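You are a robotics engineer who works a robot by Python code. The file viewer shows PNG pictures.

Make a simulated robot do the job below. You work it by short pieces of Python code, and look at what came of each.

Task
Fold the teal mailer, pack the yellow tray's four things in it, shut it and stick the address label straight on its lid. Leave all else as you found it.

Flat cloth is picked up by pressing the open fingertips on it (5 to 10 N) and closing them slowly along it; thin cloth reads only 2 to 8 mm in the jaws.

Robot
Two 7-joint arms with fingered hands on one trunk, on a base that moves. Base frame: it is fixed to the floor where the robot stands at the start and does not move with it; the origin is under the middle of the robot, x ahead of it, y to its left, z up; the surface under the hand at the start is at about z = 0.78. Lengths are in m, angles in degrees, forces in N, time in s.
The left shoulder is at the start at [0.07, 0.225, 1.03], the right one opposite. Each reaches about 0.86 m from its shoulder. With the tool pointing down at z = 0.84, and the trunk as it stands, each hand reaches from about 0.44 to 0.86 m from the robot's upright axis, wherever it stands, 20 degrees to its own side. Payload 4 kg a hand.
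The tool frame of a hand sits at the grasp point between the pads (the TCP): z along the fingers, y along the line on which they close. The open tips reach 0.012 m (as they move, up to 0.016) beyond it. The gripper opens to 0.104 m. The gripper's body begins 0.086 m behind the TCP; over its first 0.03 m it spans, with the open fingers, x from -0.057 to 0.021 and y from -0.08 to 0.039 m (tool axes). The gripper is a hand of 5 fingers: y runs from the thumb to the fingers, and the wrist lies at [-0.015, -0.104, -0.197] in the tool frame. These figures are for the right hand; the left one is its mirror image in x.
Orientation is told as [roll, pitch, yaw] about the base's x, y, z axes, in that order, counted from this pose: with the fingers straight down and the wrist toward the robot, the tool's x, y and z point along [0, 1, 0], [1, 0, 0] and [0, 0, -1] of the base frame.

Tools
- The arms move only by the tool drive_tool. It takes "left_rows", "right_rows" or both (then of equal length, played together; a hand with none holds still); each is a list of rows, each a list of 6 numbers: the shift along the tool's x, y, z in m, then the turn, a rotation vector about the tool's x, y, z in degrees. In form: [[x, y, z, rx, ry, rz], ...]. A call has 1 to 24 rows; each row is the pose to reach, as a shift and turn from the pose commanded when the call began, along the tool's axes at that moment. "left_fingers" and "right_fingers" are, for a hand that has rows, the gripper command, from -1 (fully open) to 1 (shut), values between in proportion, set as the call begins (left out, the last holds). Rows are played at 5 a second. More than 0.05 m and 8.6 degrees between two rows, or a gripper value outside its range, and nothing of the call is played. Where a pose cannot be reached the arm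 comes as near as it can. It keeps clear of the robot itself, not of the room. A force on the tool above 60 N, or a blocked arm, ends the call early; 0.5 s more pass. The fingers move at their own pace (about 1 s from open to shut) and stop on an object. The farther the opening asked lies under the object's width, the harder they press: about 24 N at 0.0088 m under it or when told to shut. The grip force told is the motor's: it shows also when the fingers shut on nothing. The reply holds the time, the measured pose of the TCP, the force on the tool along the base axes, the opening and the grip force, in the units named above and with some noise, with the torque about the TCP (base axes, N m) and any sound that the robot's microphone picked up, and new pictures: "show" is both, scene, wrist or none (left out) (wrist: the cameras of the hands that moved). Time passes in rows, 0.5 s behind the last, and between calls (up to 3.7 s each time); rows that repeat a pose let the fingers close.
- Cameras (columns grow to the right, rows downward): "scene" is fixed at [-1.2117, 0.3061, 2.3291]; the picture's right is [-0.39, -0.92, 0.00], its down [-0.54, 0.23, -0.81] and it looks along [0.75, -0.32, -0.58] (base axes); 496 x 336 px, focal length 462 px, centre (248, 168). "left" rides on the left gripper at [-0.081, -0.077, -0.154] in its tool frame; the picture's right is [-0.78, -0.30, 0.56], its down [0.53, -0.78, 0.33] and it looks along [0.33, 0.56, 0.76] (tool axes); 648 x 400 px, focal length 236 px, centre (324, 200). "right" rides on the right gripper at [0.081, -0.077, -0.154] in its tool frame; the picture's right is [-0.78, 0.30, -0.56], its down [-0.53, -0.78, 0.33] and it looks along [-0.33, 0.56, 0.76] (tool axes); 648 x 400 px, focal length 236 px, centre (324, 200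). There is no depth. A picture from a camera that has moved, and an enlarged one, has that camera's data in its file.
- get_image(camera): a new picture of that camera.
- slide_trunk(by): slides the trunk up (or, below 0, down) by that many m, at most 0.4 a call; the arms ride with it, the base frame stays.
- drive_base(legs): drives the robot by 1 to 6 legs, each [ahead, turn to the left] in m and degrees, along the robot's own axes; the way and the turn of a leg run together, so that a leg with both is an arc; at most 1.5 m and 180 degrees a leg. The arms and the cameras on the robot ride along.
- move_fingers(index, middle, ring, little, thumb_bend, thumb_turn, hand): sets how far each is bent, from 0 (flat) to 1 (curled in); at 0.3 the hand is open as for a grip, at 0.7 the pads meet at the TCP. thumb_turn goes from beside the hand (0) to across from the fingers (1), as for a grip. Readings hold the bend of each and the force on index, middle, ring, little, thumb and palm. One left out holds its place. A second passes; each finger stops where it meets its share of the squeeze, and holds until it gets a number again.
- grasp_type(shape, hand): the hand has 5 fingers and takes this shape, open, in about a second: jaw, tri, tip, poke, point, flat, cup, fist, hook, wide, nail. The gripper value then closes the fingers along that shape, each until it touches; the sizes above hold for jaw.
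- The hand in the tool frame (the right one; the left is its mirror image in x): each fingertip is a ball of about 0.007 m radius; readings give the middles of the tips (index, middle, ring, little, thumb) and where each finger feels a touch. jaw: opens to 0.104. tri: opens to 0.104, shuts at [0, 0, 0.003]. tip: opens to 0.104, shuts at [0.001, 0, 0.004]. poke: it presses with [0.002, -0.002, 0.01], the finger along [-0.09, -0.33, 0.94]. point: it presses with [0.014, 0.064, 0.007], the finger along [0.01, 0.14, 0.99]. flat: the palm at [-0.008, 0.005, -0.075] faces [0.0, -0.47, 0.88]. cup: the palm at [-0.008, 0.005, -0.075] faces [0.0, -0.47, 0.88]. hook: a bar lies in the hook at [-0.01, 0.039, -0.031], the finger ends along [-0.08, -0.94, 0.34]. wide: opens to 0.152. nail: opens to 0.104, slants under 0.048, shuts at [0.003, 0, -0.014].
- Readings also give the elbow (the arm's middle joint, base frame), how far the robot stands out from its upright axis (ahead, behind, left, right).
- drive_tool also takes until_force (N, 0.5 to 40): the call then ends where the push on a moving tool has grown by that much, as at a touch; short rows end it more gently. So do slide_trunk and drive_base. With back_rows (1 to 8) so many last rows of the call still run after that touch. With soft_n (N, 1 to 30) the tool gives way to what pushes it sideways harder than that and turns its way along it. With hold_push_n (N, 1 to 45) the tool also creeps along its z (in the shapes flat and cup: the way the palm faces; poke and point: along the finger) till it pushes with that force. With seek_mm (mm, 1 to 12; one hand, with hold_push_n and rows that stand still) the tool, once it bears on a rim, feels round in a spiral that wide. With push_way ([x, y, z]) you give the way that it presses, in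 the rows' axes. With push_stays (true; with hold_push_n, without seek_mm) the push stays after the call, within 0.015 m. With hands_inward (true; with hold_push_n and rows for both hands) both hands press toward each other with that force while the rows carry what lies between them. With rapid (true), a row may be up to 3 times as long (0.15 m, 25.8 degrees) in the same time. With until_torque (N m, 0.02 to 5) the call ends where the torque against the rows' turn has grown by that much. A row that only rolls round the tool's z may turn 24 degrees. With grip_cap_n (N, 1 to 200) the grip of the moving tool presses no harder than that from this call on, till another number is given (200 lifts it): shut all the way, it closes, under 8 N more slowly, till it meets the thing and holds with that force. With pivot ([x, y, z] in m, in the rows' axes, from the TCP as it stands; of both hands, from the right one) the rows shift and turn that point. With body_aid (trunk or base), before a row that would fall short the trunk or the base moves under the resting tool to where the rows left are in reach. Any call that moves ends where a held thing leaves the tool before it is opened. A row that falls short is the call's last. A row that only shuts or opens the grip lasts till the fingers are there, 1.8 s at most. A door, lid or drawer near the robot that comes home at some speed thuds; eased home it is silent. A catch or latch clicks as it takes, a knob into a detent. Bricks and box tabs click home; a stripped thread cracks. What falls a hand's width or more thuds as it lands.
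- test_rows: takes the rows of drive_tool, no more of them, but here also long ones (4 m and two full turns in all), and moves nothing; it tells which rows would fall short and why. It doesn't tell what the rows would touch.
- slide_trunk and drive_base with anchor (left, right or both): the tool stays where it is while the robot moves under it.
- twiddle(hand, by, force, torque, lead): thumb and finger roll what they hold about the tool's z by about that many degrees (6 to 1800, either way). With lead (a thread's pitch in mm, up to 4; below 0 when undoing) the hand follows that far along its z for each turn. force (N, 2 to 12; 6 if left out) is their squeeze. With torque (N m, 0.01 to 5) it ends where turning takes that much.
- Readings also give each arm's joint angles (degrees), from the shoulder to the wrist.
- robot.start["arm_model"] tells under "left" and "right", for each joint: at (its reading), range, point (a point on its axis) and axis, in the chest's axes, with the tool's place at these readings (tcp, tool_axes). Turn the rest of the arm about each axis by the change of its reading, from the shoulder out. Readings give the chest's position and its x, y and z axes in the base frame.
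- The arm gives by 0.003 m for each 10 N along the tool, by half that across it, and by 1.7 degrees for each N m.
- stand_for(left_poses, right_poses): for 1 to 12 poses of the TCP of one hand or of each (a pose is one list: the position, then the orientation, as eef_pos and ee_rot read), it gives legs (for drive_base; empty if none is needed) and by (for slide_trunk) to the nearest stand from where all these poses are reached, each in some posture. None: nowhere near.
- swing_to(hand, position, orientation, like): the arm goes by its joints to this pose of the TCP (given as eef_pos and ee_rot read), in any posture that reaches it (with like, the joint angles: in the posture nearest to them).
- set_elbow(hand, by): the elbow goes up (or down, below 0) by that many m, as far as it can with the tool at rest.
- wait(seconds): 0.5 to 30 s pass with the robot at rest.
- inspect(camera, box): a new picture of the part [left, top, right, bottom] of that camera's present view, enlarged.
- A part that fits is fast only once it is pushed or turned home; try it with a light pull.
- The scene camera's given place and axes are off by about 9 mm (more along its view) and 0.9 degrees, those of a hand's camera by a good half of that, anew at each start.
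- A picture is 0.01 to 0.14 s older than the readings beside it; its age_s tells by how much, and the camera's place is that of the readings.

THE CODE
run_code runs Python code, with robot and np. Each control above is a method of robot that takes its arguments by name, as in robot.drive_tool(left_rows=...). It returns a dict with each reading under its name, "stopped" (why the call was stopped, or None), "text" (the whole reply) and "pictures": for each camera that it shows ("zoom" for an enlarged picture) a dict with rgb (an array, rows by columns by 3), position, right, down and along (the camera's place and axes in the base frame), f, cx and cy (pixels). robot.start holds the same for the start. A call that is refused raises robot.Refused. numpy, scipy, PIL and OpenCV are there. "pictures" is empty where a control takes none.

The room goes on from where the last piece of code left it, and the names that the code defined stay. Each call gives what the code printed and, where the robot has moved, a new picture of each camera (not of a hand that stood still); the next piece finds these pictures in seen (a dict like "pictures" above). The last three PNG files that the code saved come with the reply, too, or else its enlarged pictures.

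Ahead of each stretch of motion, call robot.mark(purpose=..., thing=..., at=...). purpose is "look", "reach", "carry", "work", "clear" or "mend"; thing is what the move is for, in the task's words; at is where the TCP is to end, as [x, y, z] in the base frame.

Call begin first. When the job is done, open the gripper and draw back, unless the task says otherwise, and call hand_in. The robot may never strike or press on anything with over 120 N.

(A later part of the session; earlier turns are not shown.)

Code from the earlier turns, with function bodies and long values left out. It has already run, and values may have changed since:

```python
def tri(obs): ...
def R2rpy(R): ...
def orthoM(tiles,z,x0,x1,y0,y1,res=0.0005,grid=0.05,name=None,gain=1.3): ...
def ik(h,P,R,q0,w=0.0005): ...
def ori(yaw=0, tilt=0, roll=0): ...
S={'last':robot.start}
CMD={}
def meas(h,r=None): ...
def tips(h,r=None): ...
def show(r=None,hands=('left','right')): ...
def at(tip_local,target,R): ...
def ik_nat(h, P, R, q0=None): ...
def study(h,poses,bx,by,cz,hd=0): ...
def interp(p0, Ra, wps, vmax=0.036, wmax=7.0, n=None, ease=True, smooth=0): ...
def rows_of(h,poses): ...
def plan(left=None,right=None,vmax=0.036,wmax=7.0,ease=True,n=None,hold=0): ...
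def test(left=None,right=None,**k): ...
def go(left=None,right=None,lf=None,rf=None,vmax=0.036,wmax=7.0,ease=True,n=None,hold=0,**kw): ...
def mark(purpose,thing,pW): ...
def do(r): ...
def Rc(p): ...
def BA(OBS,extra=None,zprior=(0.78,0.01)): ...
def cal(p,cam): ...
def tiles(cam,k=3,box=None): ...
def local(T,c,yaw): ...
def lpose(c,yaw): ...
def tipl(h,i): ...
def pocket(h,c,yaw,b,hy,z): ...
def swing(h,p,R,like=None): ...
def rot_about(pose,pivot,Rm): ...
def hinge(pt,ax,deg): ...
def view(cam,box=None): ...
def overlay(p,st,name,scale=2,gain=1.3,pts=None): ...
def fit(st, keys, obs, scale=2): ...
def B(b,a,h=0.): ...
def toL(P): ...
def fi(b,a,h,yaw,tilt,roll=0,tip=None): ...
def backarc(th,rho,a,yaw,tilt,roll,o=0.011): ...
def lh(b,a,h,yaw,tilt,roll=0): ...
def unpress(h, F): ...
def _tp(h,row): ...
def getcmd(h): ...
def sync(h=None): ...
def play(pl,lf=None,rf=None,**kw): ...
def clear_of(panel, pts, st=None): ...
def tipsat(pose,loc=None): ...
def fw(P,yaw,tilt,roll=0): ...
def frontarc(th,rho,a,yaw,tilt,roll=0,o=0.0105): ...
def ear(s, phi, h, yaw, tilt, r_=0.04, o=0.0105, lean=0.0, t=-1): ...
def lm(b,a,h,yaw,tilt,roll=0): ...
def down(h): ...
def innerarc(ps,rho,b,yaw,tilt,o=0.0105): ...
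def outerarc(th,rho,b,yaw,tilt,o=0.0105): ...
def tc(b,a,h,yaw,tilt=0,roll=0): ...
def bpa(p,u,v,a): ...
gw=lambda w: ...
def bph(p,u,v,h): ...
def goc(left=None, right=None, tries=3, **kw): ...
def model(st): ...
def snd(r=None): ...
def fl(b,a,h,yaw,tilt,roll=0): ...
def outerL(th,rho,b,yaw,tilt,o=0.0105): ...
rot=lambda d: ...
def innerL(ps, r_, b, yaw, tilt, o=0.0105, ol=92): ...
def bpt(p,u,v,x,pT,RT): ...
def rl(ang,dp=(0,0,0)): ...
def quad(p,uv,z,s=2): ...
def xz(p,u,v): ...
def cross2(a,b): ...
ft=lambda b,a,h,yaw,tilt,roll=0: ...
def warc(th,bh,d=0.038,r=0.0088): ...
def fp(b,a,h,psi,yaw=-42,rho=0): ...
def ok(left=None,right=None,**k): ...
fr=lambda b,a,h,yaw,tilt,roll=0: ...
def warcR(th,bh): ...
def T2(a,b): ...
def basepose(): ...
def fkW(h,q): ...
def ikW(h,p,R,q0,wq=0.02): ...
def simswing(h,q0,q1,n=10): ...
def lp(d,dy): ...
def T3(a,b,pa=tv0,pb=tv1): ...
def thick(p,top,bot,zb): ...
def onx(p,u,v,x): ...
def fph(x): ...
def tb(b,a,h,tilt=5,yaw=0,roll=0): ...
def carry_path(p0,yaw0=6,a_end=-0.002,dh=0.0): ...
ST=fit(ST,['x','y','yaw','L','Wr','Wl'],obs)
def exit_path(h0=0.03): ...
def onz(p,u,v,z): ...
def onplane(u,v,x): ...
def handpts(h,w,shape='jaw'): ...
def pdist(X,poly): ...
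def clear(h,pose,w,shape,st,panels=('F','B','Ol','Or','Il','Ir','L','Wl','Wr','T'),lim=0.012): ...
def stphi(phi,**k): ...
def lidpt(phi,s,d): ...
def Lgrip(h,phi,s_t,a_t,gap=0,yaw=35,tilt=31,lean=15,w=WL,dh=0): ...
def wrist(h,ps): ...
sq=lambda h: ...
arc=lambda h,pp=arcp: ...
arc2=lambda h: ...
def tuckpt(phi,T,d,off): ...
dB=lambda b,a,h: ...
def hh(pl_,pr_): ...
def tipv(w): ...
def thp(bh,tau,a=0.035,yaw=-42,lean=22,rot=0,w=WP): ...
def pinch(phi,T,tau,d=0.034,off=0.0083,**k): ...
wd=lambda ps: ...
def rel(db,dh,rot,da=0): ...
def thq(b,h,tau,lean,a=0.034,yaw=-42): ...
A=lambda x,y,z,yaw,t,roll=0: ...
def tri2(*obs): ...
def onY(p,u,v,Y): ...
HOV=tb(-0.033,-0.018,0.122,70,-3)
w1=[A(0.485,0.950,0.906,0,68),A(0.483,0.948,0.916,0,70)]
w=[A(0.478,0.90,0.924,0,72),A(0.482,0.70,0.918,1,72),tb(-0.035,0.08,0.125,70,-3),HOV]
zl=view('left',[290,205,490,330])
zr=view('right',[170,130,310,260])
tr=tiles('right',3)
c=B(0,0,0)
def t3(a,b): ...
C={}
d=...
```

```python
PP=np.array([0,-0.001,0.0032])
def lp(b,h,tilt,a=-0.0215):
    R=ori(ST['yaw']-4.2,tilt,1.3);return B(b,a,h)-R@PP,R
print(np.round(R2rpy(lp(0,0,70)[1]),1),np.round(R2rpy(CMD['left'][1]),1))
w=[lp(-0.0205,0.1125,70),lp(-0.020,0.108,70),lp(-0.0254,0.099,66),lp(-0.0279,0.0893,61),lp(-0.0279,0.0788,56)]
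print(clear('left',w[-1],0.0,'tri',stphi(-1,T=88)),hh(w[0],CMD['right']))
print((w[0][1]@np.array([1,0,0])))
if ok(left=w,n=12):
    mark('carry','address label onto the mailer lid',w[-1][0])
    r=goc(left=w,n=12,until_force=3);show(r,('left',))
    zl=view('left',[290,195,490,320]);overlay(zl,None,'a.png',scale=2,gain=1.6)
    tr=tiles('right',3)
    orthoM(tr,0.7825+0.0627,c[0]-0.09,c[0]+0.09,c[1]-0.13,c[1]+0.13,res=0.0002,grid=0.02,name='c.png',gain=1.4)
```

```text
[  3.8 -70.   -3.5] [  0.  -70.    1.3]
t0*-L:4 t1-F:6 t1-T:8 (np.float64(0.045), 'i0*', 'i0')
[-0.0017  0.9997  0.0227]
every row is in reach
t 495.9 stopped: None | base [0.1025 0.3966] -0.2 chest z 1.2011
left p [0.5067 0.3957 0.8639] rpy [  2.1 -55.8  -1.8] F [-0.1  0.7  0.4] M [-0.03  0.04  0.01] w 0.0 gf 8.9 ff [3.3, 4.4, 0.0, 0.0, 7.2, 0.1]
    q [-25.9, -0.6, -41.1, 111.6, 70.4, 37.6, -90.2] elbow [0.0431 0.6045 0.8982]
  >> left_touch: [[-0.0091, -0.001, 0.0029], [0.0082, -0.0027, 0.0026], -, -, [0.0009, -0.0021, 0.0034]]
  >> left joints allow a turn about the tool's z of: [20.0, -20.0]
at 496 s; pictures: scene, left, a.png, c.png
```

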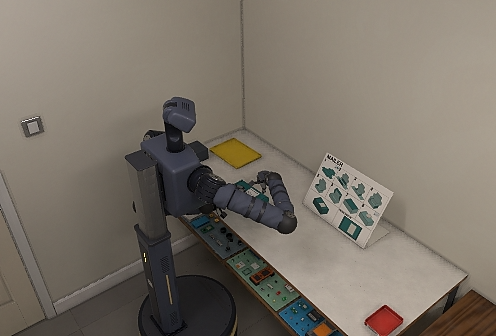

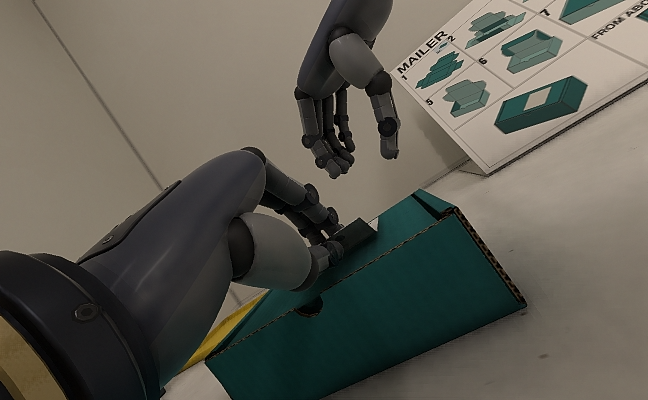

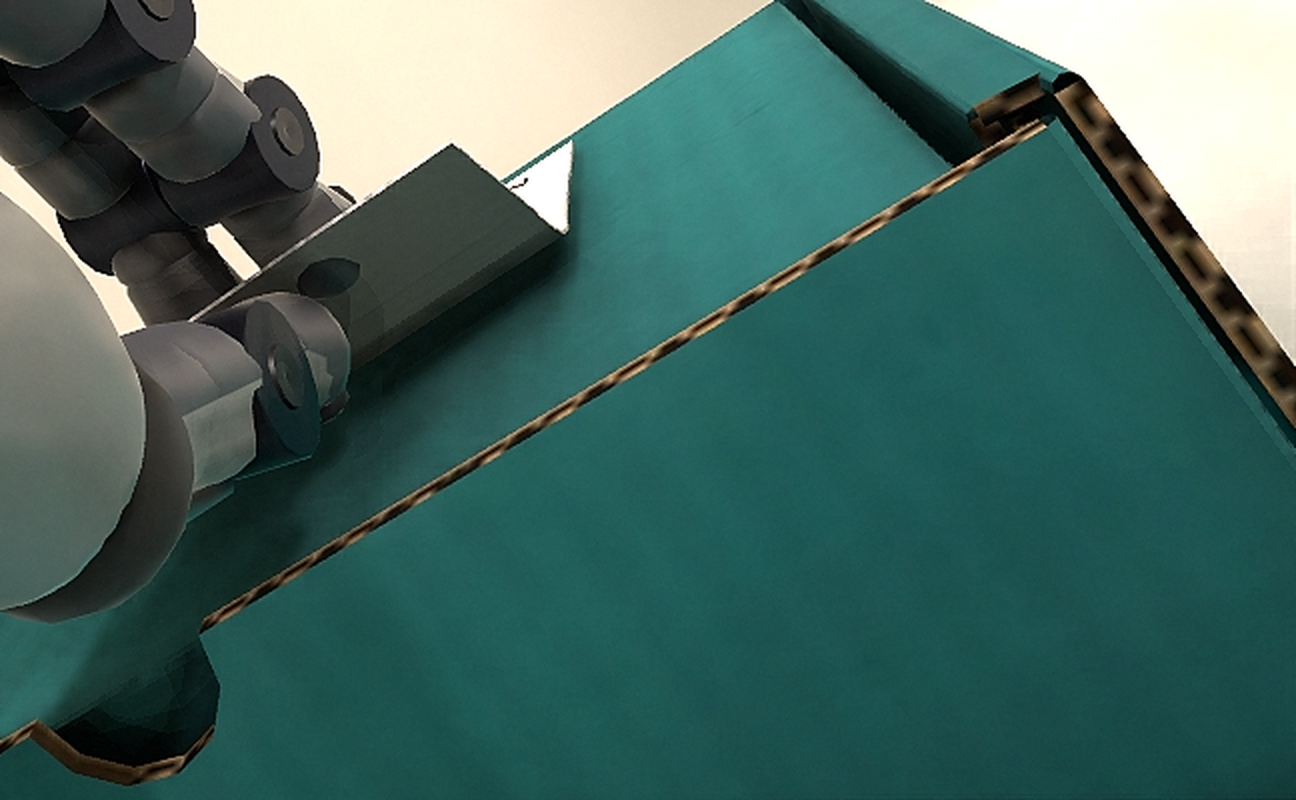

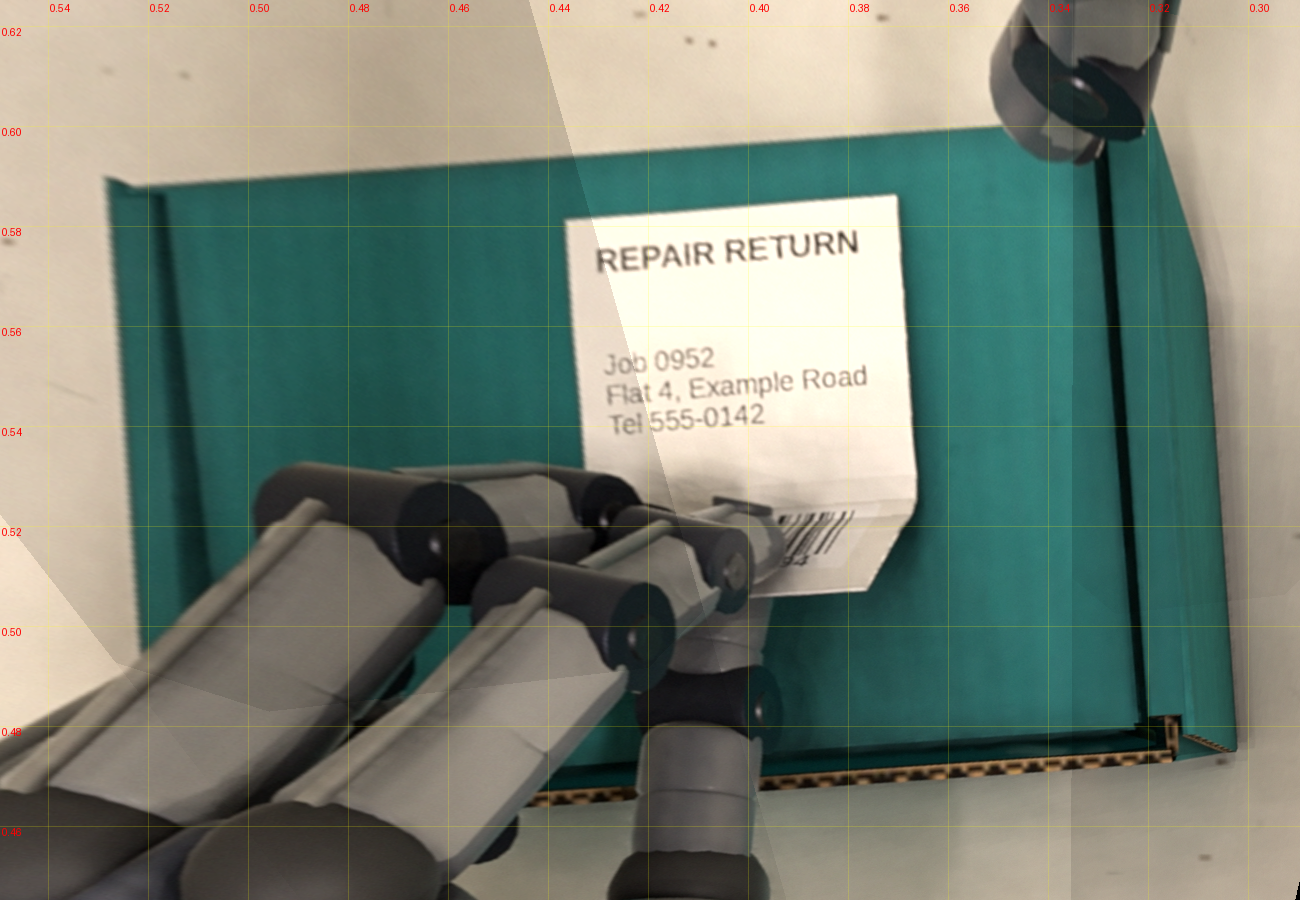

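```python
PK=np.array([0.002,-0.002,0.01])
def pk(b,a,h,yaw=66,tilt=24):
    R=ori(ST['yaw']+yaw,tilt);return B(b,a,h)-R@PK,R
mark('reach','address label on the lid',pk(0.039,-0.018,0.064)[0])
r=do(robot.grasp_type(shape='poke',hand='right'));show(r,('right',));print(r['right_fingertips'])
sync()
w=[pk(0.039,-0.030,0.088),pk(0.039,-0.018,0.073)]
if ok(right=w+[pk(0.039,-0.018,0.06),pk(-0.037,-0.018,0.06),pk(-0.037,0.006,0.06),pk(0.04,0.006,0.06),pk(0.04,-0.043,0.06),pk(-0.037,-0.043,0.06)],n=24):
    r=go(right=w,n=5)
    r=go(right=[pk(0.039,-0.018,0.057)],n=5,ease=False,until_force=3.5);show(r)
    print(toL(tips('right')[0]))
    vl=view('left');overlay(vl,None,'a.png',scale=2,gain=1.5)
    vr=view('right');overlay(vr,None,'c.png')
```

```text
t 497.4 stopped: None | base [0.1025 0.3966] -0.2 chest z 1.2011
right p [0.5795 0.3473 0.9064] rpy [ -0.1 -18.   66.3] F [ 0.1 -0.7 -0.9] M [ 0.   -0.02  0.01] w 0.0 gf 0.1 ff [0.2, 0.1, 0.1, 0.1, 0.0, 0.0]
    q [56.6, 49.4, -74.9, 113.7, 73.1, -33.9, -8.5] elbow [ 0.3667 -0.0683  1.0777]
  >> left_touch: [[-0.0096, -0.0007, 0.0031], [0.0078, -0.0019, 0.0031], -, -, [0.0001, -0.002, 0.0026]]
[[0.0018, 0.0066, 0.006], [-0.008, -0.0038, -0.0417], [-0.0252, -0.0073, -0.05], [-0.0404, -0.0081, -0.0552], [0.0114, 0.0004, -0.0383]]
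every row is in reach
t 500.6 stopped: stopped in row 5 (right hand): the force on the tool changed by as much as was asked; the commanded pose now lies on the row's line, as far along as the tool got | base [0.1025 0.3966] -0.2 chest z 1.2011
left p [0.5063 0.3956 0.8642] rpy [  2.1 -56.   -1.6] F [-0.2  0.3 -0.3] M [ 0.02 -0.01 -0.02] w 0.0 gf 8.7 ff [3.0, 4.7, 0.0, 0.0, 7.7, 0.1]
    q [-25.9, -0.6, -41.1, 111.6, 70.3, 37.6, -90.1] elbow [0.0431 0.6045 0.8982]
right p [0.576  0.4023 0.8552] rpy [  0.  -24.1  70.3] F [ 0.2 -0.8  1.3] M [ 0.02 -0.01  0.03] w 0.0 gf 0.0 ff [1.2, 0.0, 0.0, 0.0, 0.1, 0.0]
    q [50.3, 41.3, -77.7, 105.2, 75.5, -23.6, -20.0] elbow [ 0.3725 -0.0339  1.0362]
  >> left_touch: [[-0.0089, -0.0006, 0.0035], [0.0079, -0.0024, 0.0033], -, -, [0.0, -0.0019, 0.0026]]
  >> right_touch: [[0.004, 0.0012, 0.0112], -, -, -, -]
  >> right joints allow a turn about the tool's z of: [0.0, 0.0]
  >> stopped in row 5 (right hand): the force on the tool changed by as much as was asked; the commanded pose now lies on the row's line, as far along as the tool got
[ 0.0382 -0.019   0.0695]
at 501 s; pictures: scene, right, a.png, c.png
```

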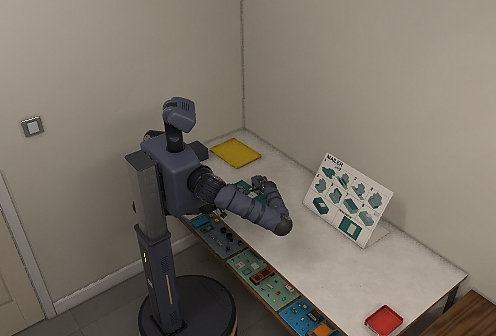

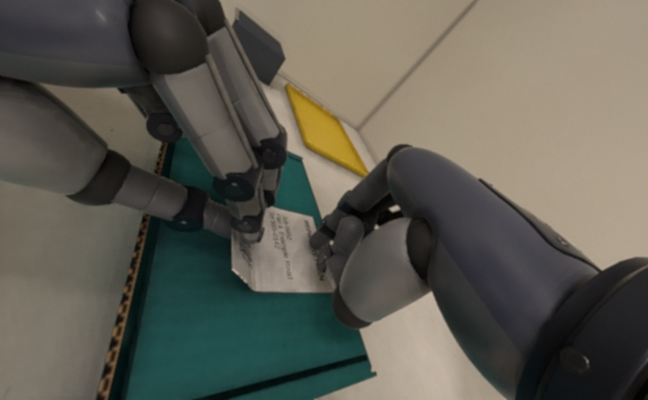

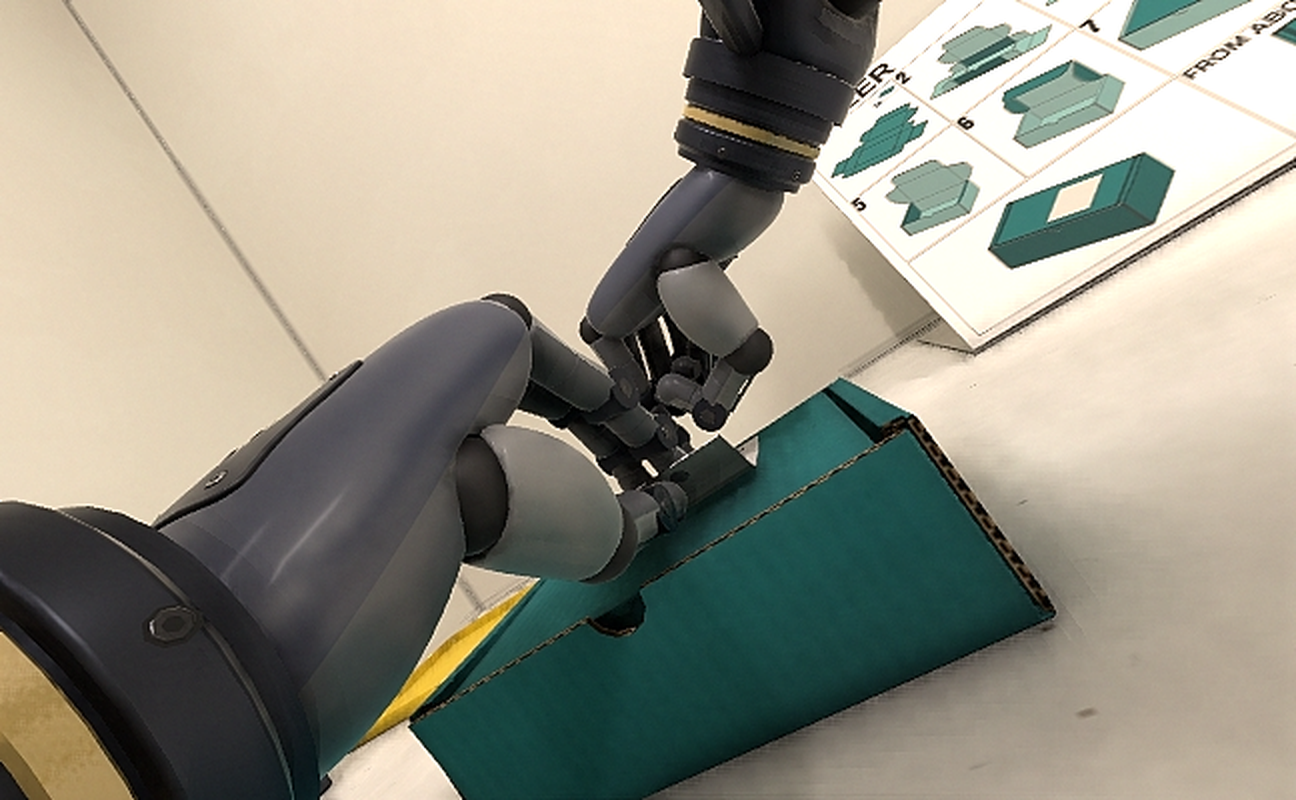

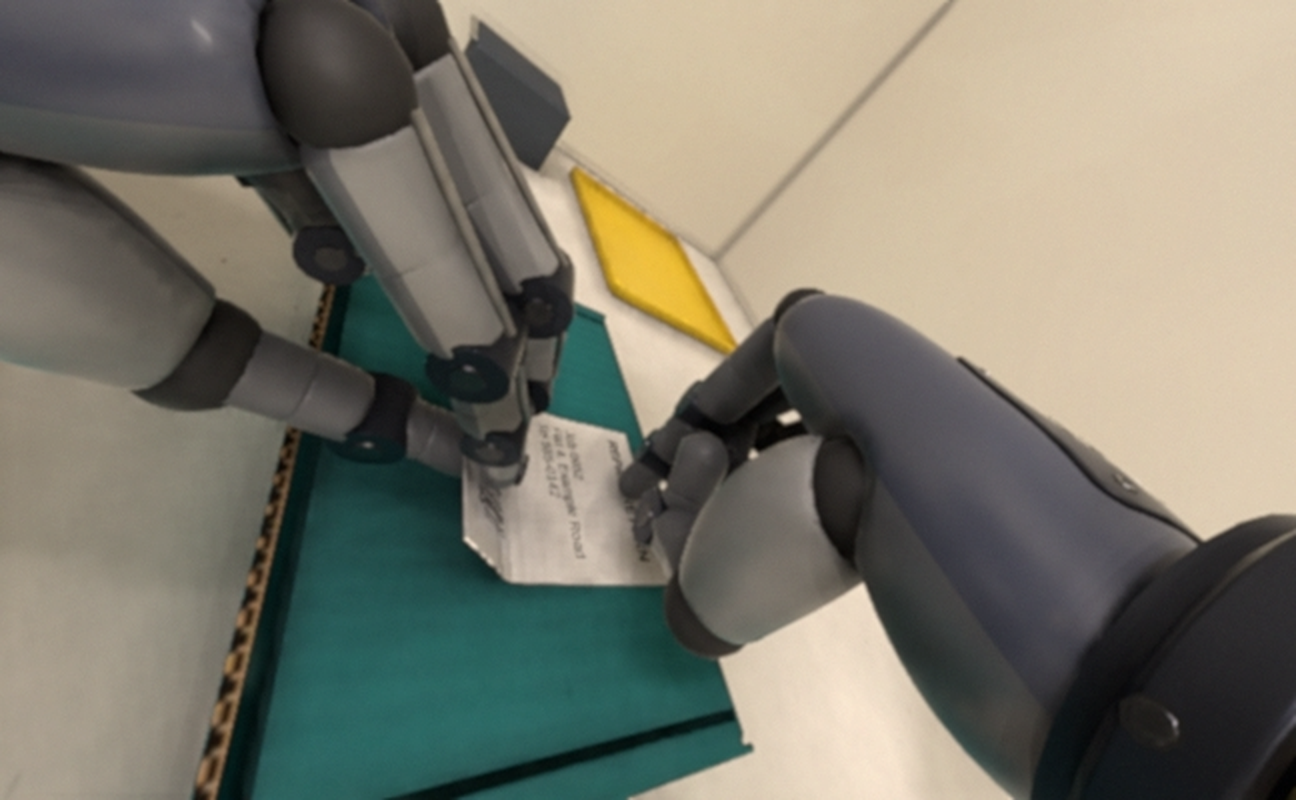

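```python
sync()
p0r,R0r=CMD['right']
rows=[(p0r,R0r)]*3+[(p0r+dB(-d,0,-d*0.015),R0r) for d in (0.004,0.011,0.019,0.026)]+[(p0r+dB(-0.026,0,-0.0004),R0r)]
mark('work','address label on the lid',rows[-1][0])
r=play({'right':rows},None,None,hold_push_n=6,push_stays=True);show(r)
print(toL(tips('right')[0]))
tr=tiles('right',3)
orthoM(tr,0.7825+0.0627,c[0]-0.09,c[0]+0.09,c[1]-0.13,c[1]+0.13,res=0.0002,grid=0.02,name='c.png',gain=1.4)
```

```text
t 502.7 stopped: None | base [0.1025 0.3966] -0.2 chest z 1.2011
left p [0.5065 0.3957 0.8637] rpy [  2.  -56.   -1.5] F [ 1.3 -1.2 -1.2] M [ 0.01  0.02 -0.02] w 0.0 gf 8.9 ff [3.0, 4.6, 0.0, 0.1, 7.8, 0.1]
    q [-25.9, -0.6, -41.1, 111.5, 70.3, 37.6, -90.1] elbow [0.0431 0.6045 0.8982]
right p [0.5522 0.4016 0.8539] rpy [  0.  -24.5  70.3] F [2.9 1.2 8.2] M [ 0.08  0.01 -0.04] w 0.0 gf 0.1 ff [8.6, 0.0, 0.1, 0.1, 0.0, 0.1]
    q [47.0, 43.1, -76.6, 110.0, 67.9, -23.4, -14.1] elbow [ 0.3623 -0.0413  1.0317]
  >> left_touch: [[-0.009, -0.001, 0.0028], [0.0079, -0.002, 0.0029], -, -, [-0.0005, -0.0026, 0.0028]]
  >> right_touch: [[0.0058, -0.0008, 0.0096], -, -, -, -]
  >> right joints allow a turn about the tool's z of: [120.0, 0.0]
[ 0.0121 -0.0198  0.0675]
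at 503 s; pictures: scene, right, c.png
```

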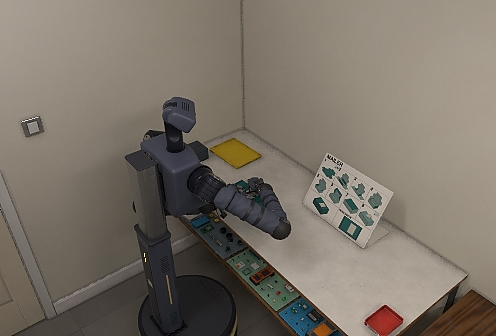

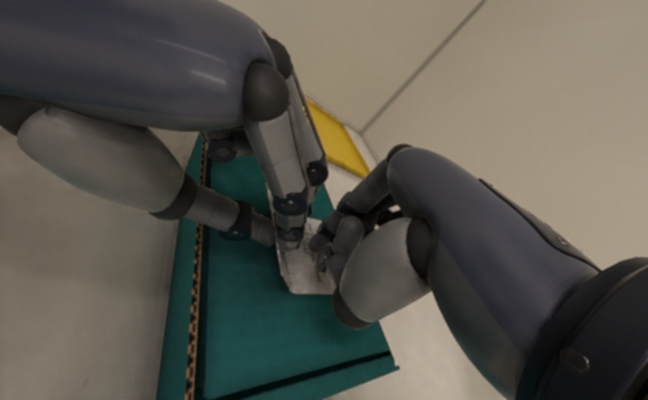

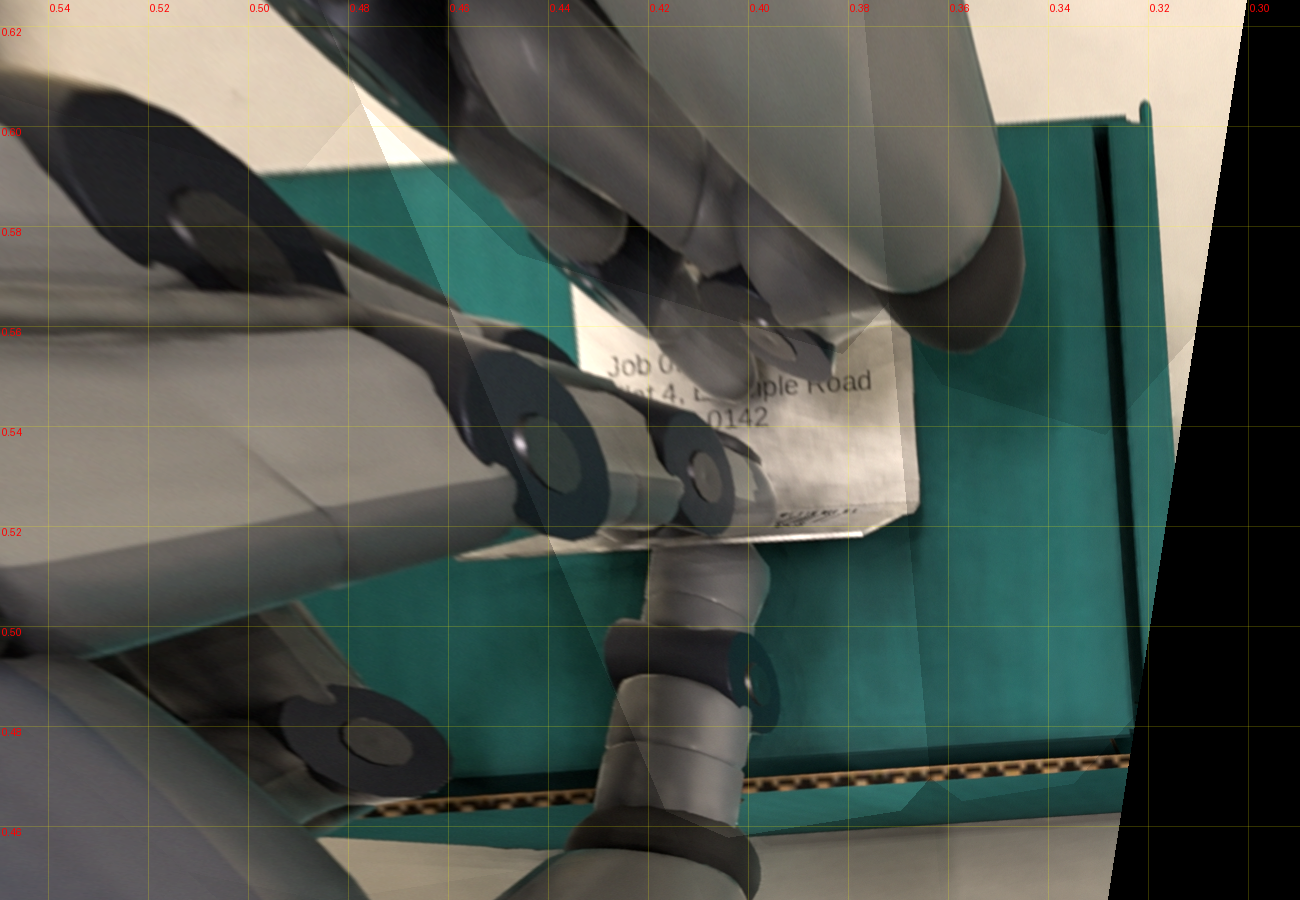

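```python
pL,RL=CMD['left']
T_=lambda y,z:(pL+RL@np.array([0,y,z]),RL)
rows=[T_(0.0015,0),T_(0.003,0),T_(0.004,-0.002),T_(0.004,-0.010),T_(0.004,-0.024)]
REST=A(0.50,0.64,0.90,-22,50)
tail=interp(*rows[-1],[tb(-0.066,0.02,0.108,55,-8),tb(-0.055,0.12,0.115,53,-18),REST],n=11)
pl={'left':rows+tail}
for ps in pl['left']: print(wd(ps),clear('left',ps,0.010,'tri',stphi(-1,T=88)),hh(ps,meas('right')))
t=robot.test_rows(left_rows=rows_of('left',pl['left']))['text'].split('\n')[0];print(t)
if 'every row is in reach' in t:
    mark('clear','address label',REST[0])
    r=play(pl,gw(0.010),None);show(r)
    vl=view('left');overlay(vl,None,'a.png',scale=2,gain=1.5)
    vr=view('right');overlay(vr,None,'c.png')
```

```text
0.392 t0*-L:1 t1-F:3 t1*-T:4 (np.float64(0.014), 'i1', 'p0')
0.391 t0*-L:2 t1-F:5 t1*-T:6 (np.float64(0.013), 'i1', 'p0')
0.39 t0*-L:4 t1-F:6 t1*-T:8 (np.float64(0.013), 'i1', 'p0')
0.384 t0*-L:8 t1*-F:10 t0-T:11 (np.float64(0.016), 'i1', 'p0')
0.375  (np.float64(0.022), 'i1', 'p0')
0.362  (np.float64(0.03), 'i0', 'p0')
0.338  (np.float64(0.043), 'i0*', 'i2')
0.318  (np.float64(0.052), 'i0*', 'i2')
0.303  (np.float64(0.061), 'i0*', 'i2*')
0.291  (np.float64(0.075), 'i0*', 'i2*')
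0.283  (np.float64(0.093), 'i0*', 'i2*')
0.281  (np.float64(0.11), 'i0*', 'i2*')
0.284  (np.float64(0.129), 'i0*', 'i2*')
0.29  (np.float64(0.149), 'i0*', 'i2*')
0.3  (np.float64(0.171), 'i0', 'i2*')
0.307  (np.float64(0.182), 'i0', 'i2*')
every row is in reach
t 506.5 stopped: None | base [0.1025 0.3966] -0.2 chest z 1.2011
left p [0.4998 0.6402 0.8999] rpy [ -0.1 -49.9 -22. ] F [-0.3 -0.2  0.9] M [-0.01 -0.02  0.  ] w 0.01 gf 0.1 ff [0.0, 0.1, 0.0, 0.1, 0.4, 0.0]
    q [-42.8, 64.5, -8.3, 129.9, 86.2, 28.3, -44.1] elbow [0.0925 0.919  1.0778]
right p [0.551  0.4008 0.8559] rpy [  0.  -24.4  70.4] F [0.1 2.  6.7] M [0.06 0.   0.  ] w 0.0 gf 0.0 ff [6.2, 0.0, 0.0, 0.0, 0.0, 0.0]
    q [47.2, 43.2, -76.5, 110.3, 67.9, -23.9, -13.8] elbow [ 0.3607 -0.0391  1.0326]
  >> left_touch: [-, -, -, -, [-0.0025, -0.009, 0.0073]]
  >> right_touch: [[0.0059, -0.0028, 0.0088], -, -, -, -]
  >> left joints allow a turn about the tool's z of: [150.0, -80.0]
at 507 s; pictures: scene, left, a.png, c.png
```

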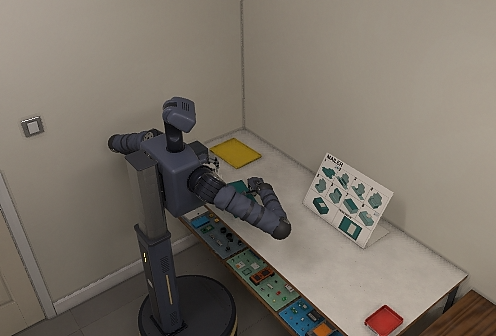

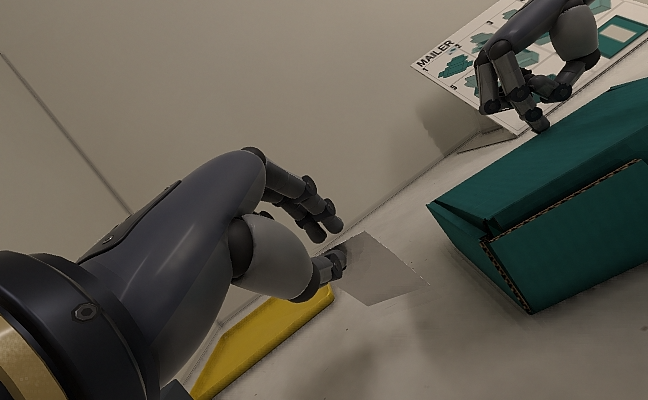

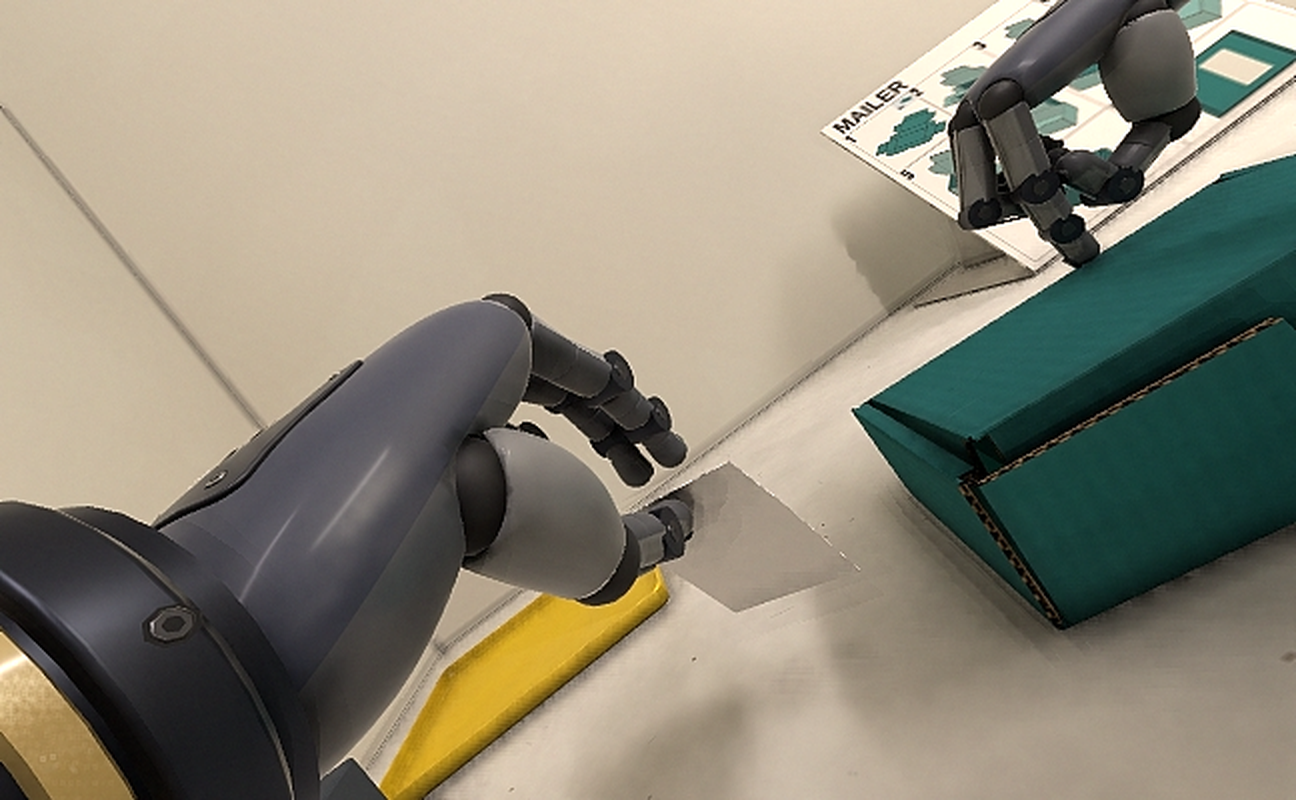

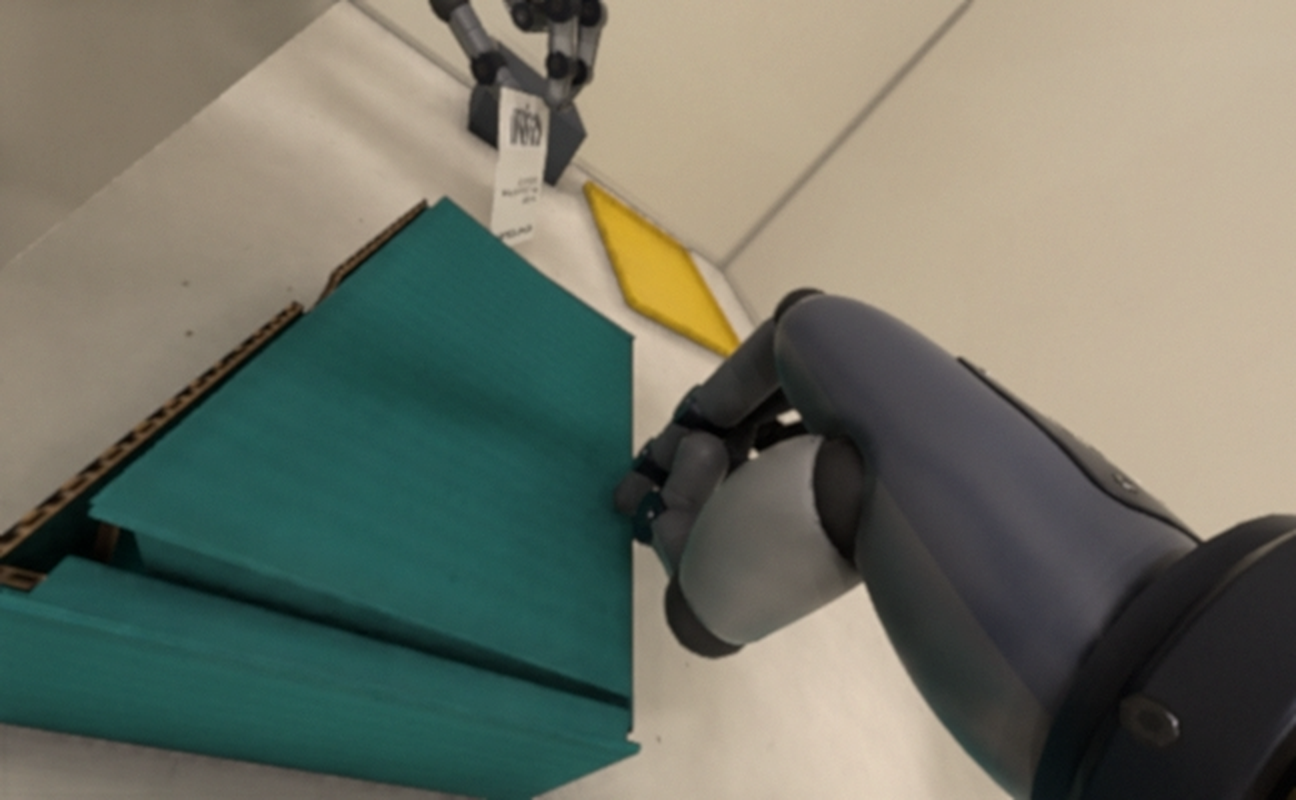

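```python
zl=view('left',[300,205,440,315]);overlay(zl,None,'a.png',scale=2,gain=1.6,pts=list(tips('left')[[0,1,4]]))
zr=view('right',[210,10,330,130]);overlay(zr,None,'b.png',scale=2,gain=1.4)
zs=view('scene',[190,140,290,215]);overlay(zs,None,'c.png',scale=2,gain=1.3)
print(S['last']['text'])
```

```text
time: 506.5
left_eef_pos: [0.7449, -0.3236, 0.8999]
left_ee_rot: [-0.1, -49.9, -97.5]
left_contact_force: [-0.3, 0.2, 0.9]
left_moment: [-0.02, 0.0, 0.0]
left_grip_width: 0.01
left_finger_force: 0.1
left_shape: tri
left_bend: [0.66, 0.66, 0.95, 0.96, 0.66, 1.0]
left_finger forces: [0.0, 0.1, 0.0, 0.1, 0.4, 0.0]
left_fingertips: [[-0.0085, 0.0108, 0.0044], [0.0077, 0.0118, 0.004], [0.0246, -0.007, -0.0553], [0.0357, -0.0086, -0.062], [-0.0011, -0.0161, 0.0041]]
left_touch: [-, -, -, -, [-0.0025, -0.009, 0.0073]]
left_joint angles: [-42.8, 64.5, -8.3, 129.9, 86.2, 28.3, -44.1]
left_elbow: [0.9129, 0.1406, 1.0778]
right_eef_pos: [0.526, -0.4331, 0.8559]
right_ee_rot: [0.0, -24.4, -5.1]
right_contact_force: [2.0, 0.4, 6.7]
right_still pressing with: 6
right_moment: [0.02, -0.06, 0.0]
right_grip_width: 0.0
right_finger_force: 0.0
right_shape: poke
right_bend: [0.73, 0.93, 0.95, 0.96, 1.0, 1.0]
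right_finger forces: [6.2, 0.0, 0.0, 0.0, 0.0, 0.0]
right_fingertips: [[0.0033, -0.0035, 0.0006], [-0.0094, -0.0044, -0.0473], [-0.0254, -0.0076, -0.0542], [-0.0372, -0.0086, -0.0612], [0.0065, -0.0027, -0.042]]
right_touch: [[0.0059, -0.0028, 0.0088], -, -, -, -]
right_joint angles: [47.2, 43.2, -76.5, 110.3, 67.9, -23.9, -13.8]
right_elbow: [0.0525, -0.359, 1.0326]
left joints allow a turn about the tool's z of: [150.0, -80.0]
trunk travel left (down, up): [-0.696, 0.244]
robot x, y, heading: [0.4096, 0.0001, -75.7]
stands out: [0.503, 0.27, 0.603, 0.506]
chest position: [0.4084, 0.0008, 1.2011]
chest axes: [[0.2471, -0.969, 0.0005], [0.969, 0.2471, -0.0003], [0.0002, 0.0006, 1.0]]
at 507 s; pictures: a.png, b.png, c.png
```

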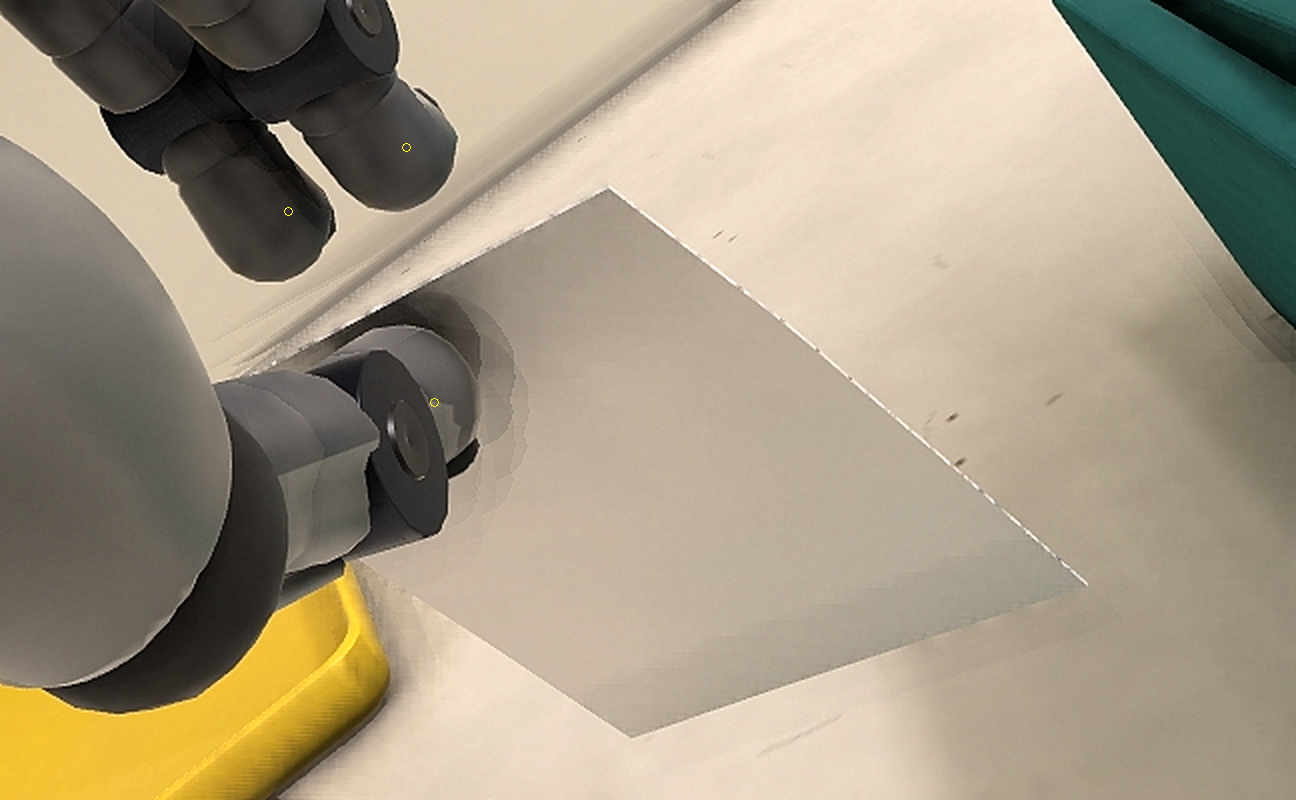

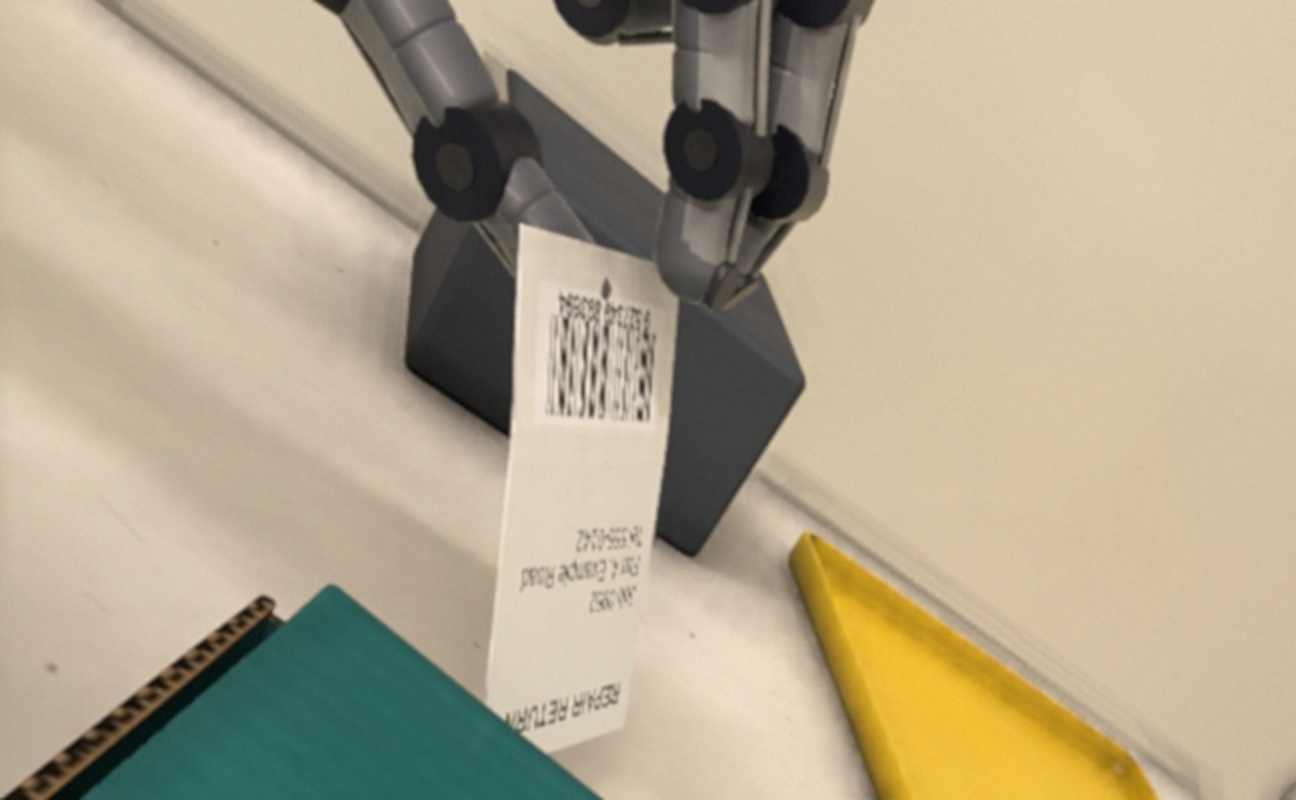

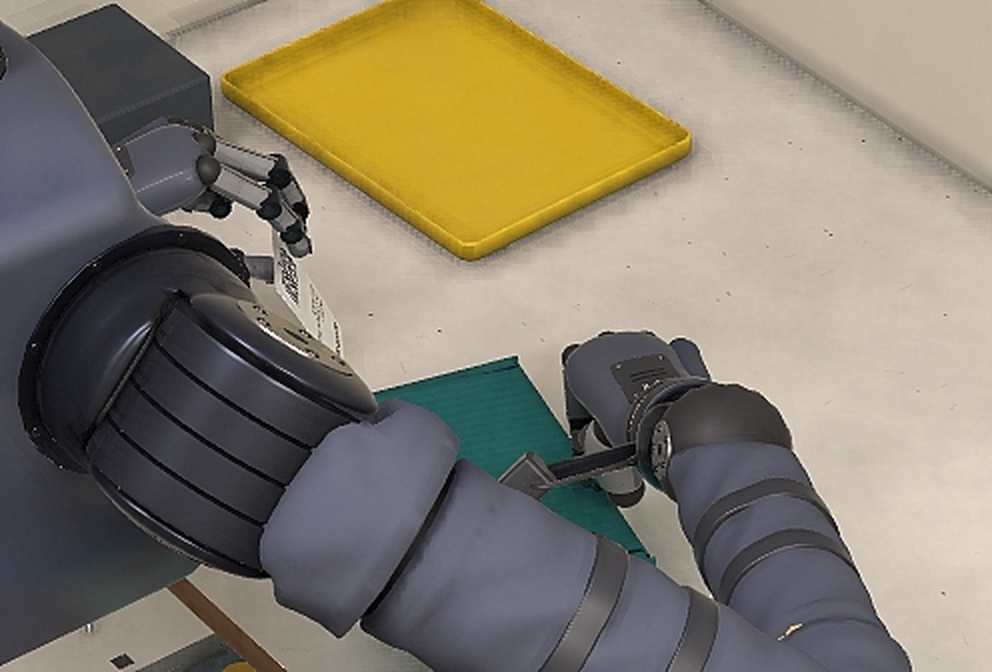

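```python
obs=[(vl,'F',3,1064,628),(vl,'F',2,975,489),(vl,'L',2,986,436),(vl,'L',3,866,404),(vl,'Ol',2,853,411),(vl,'Ol',3,913,497),
     (vr,'L',1,92,505),(vr,'L',2,444,197),(vr,'L',3,632,338),(vr,'L',0,632,708),(vr,'F',2,425,201),(vr,'Or',2,640,745)]
st=stphi(6,T=85);st['x']-=0.045
s6=fit(st,['x','y','yaw','L','B','F'],obs);print(180-s6['B']-s6['L'])
overlay(vl,s6,'a.png',scale=2,gain=1.5);overlay(vr,s6,'c.png')
p,R=meas('left')
for n,a,b in [('NR',(zl,609,187),(zr,521,225)),('FR',(zl,1088,585),(zr,481,765)),('FL',(zl,632,737),(zr,623,730)),('bendR',(zl,790,325),(zr,509,435))]:
    X,e=t3(a,b);C[n]=X;print(n,X,e,'tool',R.T@(X-p))
u=C['FL']-C['FR'];v=C['bendR']-C['NR'];print(np.linalg.norm(u),np.linalg.norm(v),R.T@u/np.linalg.norm(u),R.T@v/np.linalg.norm(v))
```

```text
{'x': 0.5028, 'y': 0.4405, 'tilt': 0, 'B': 92.0, 'L': 83.7, 'yaw': -15.2, 'roll': 0, 'Or': 90, 'Br': 90, 'Wr': 89.8, 'F': 84.6, 'Fr': 90, 'Sr': 88, 'Ir': 92, 'Fl': 90, 'Bl': 90, 'Ol': 90, 'Sl': 88, 'Il': 92, 'Wl': 91.2, 'T': 85} res [  6.4  -6.4   5.3  -6.3 -10.2   4.6   7.7  -5.9   3.   -3.9   1.9  -5.7  -1.4   1.4   0.5   0.9   0.5   7.4  -0.6 -13.4   2.1  -2.4   1.1  -3.1]
4.299999999999997
NR [0.478  0.6158 0.8958] [0.0002 0.0002] tool [-0.0308 -0.0103 -0.0058]
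FR [0.5104 0.5947 0.8159] [0.0007 0.0007] tool [-0.038  -0.0469  0.0747]
FL [0.5471 0.6503 0.8137] [0.0002 0.0002] tool [ 0.0273 -0.0402  0.0861]
bendR [0.4901 0.6076 0.869 ] [0.0008 0.0008] tool [-0.0337 -0.0216  0.0224]
0.06667150026057976 0.030554034837060203 [0.98   0.1013 0.1715] [-0.0967 -0.3691  0.9244]
at 507 s; pictures: a.png, c.png
```

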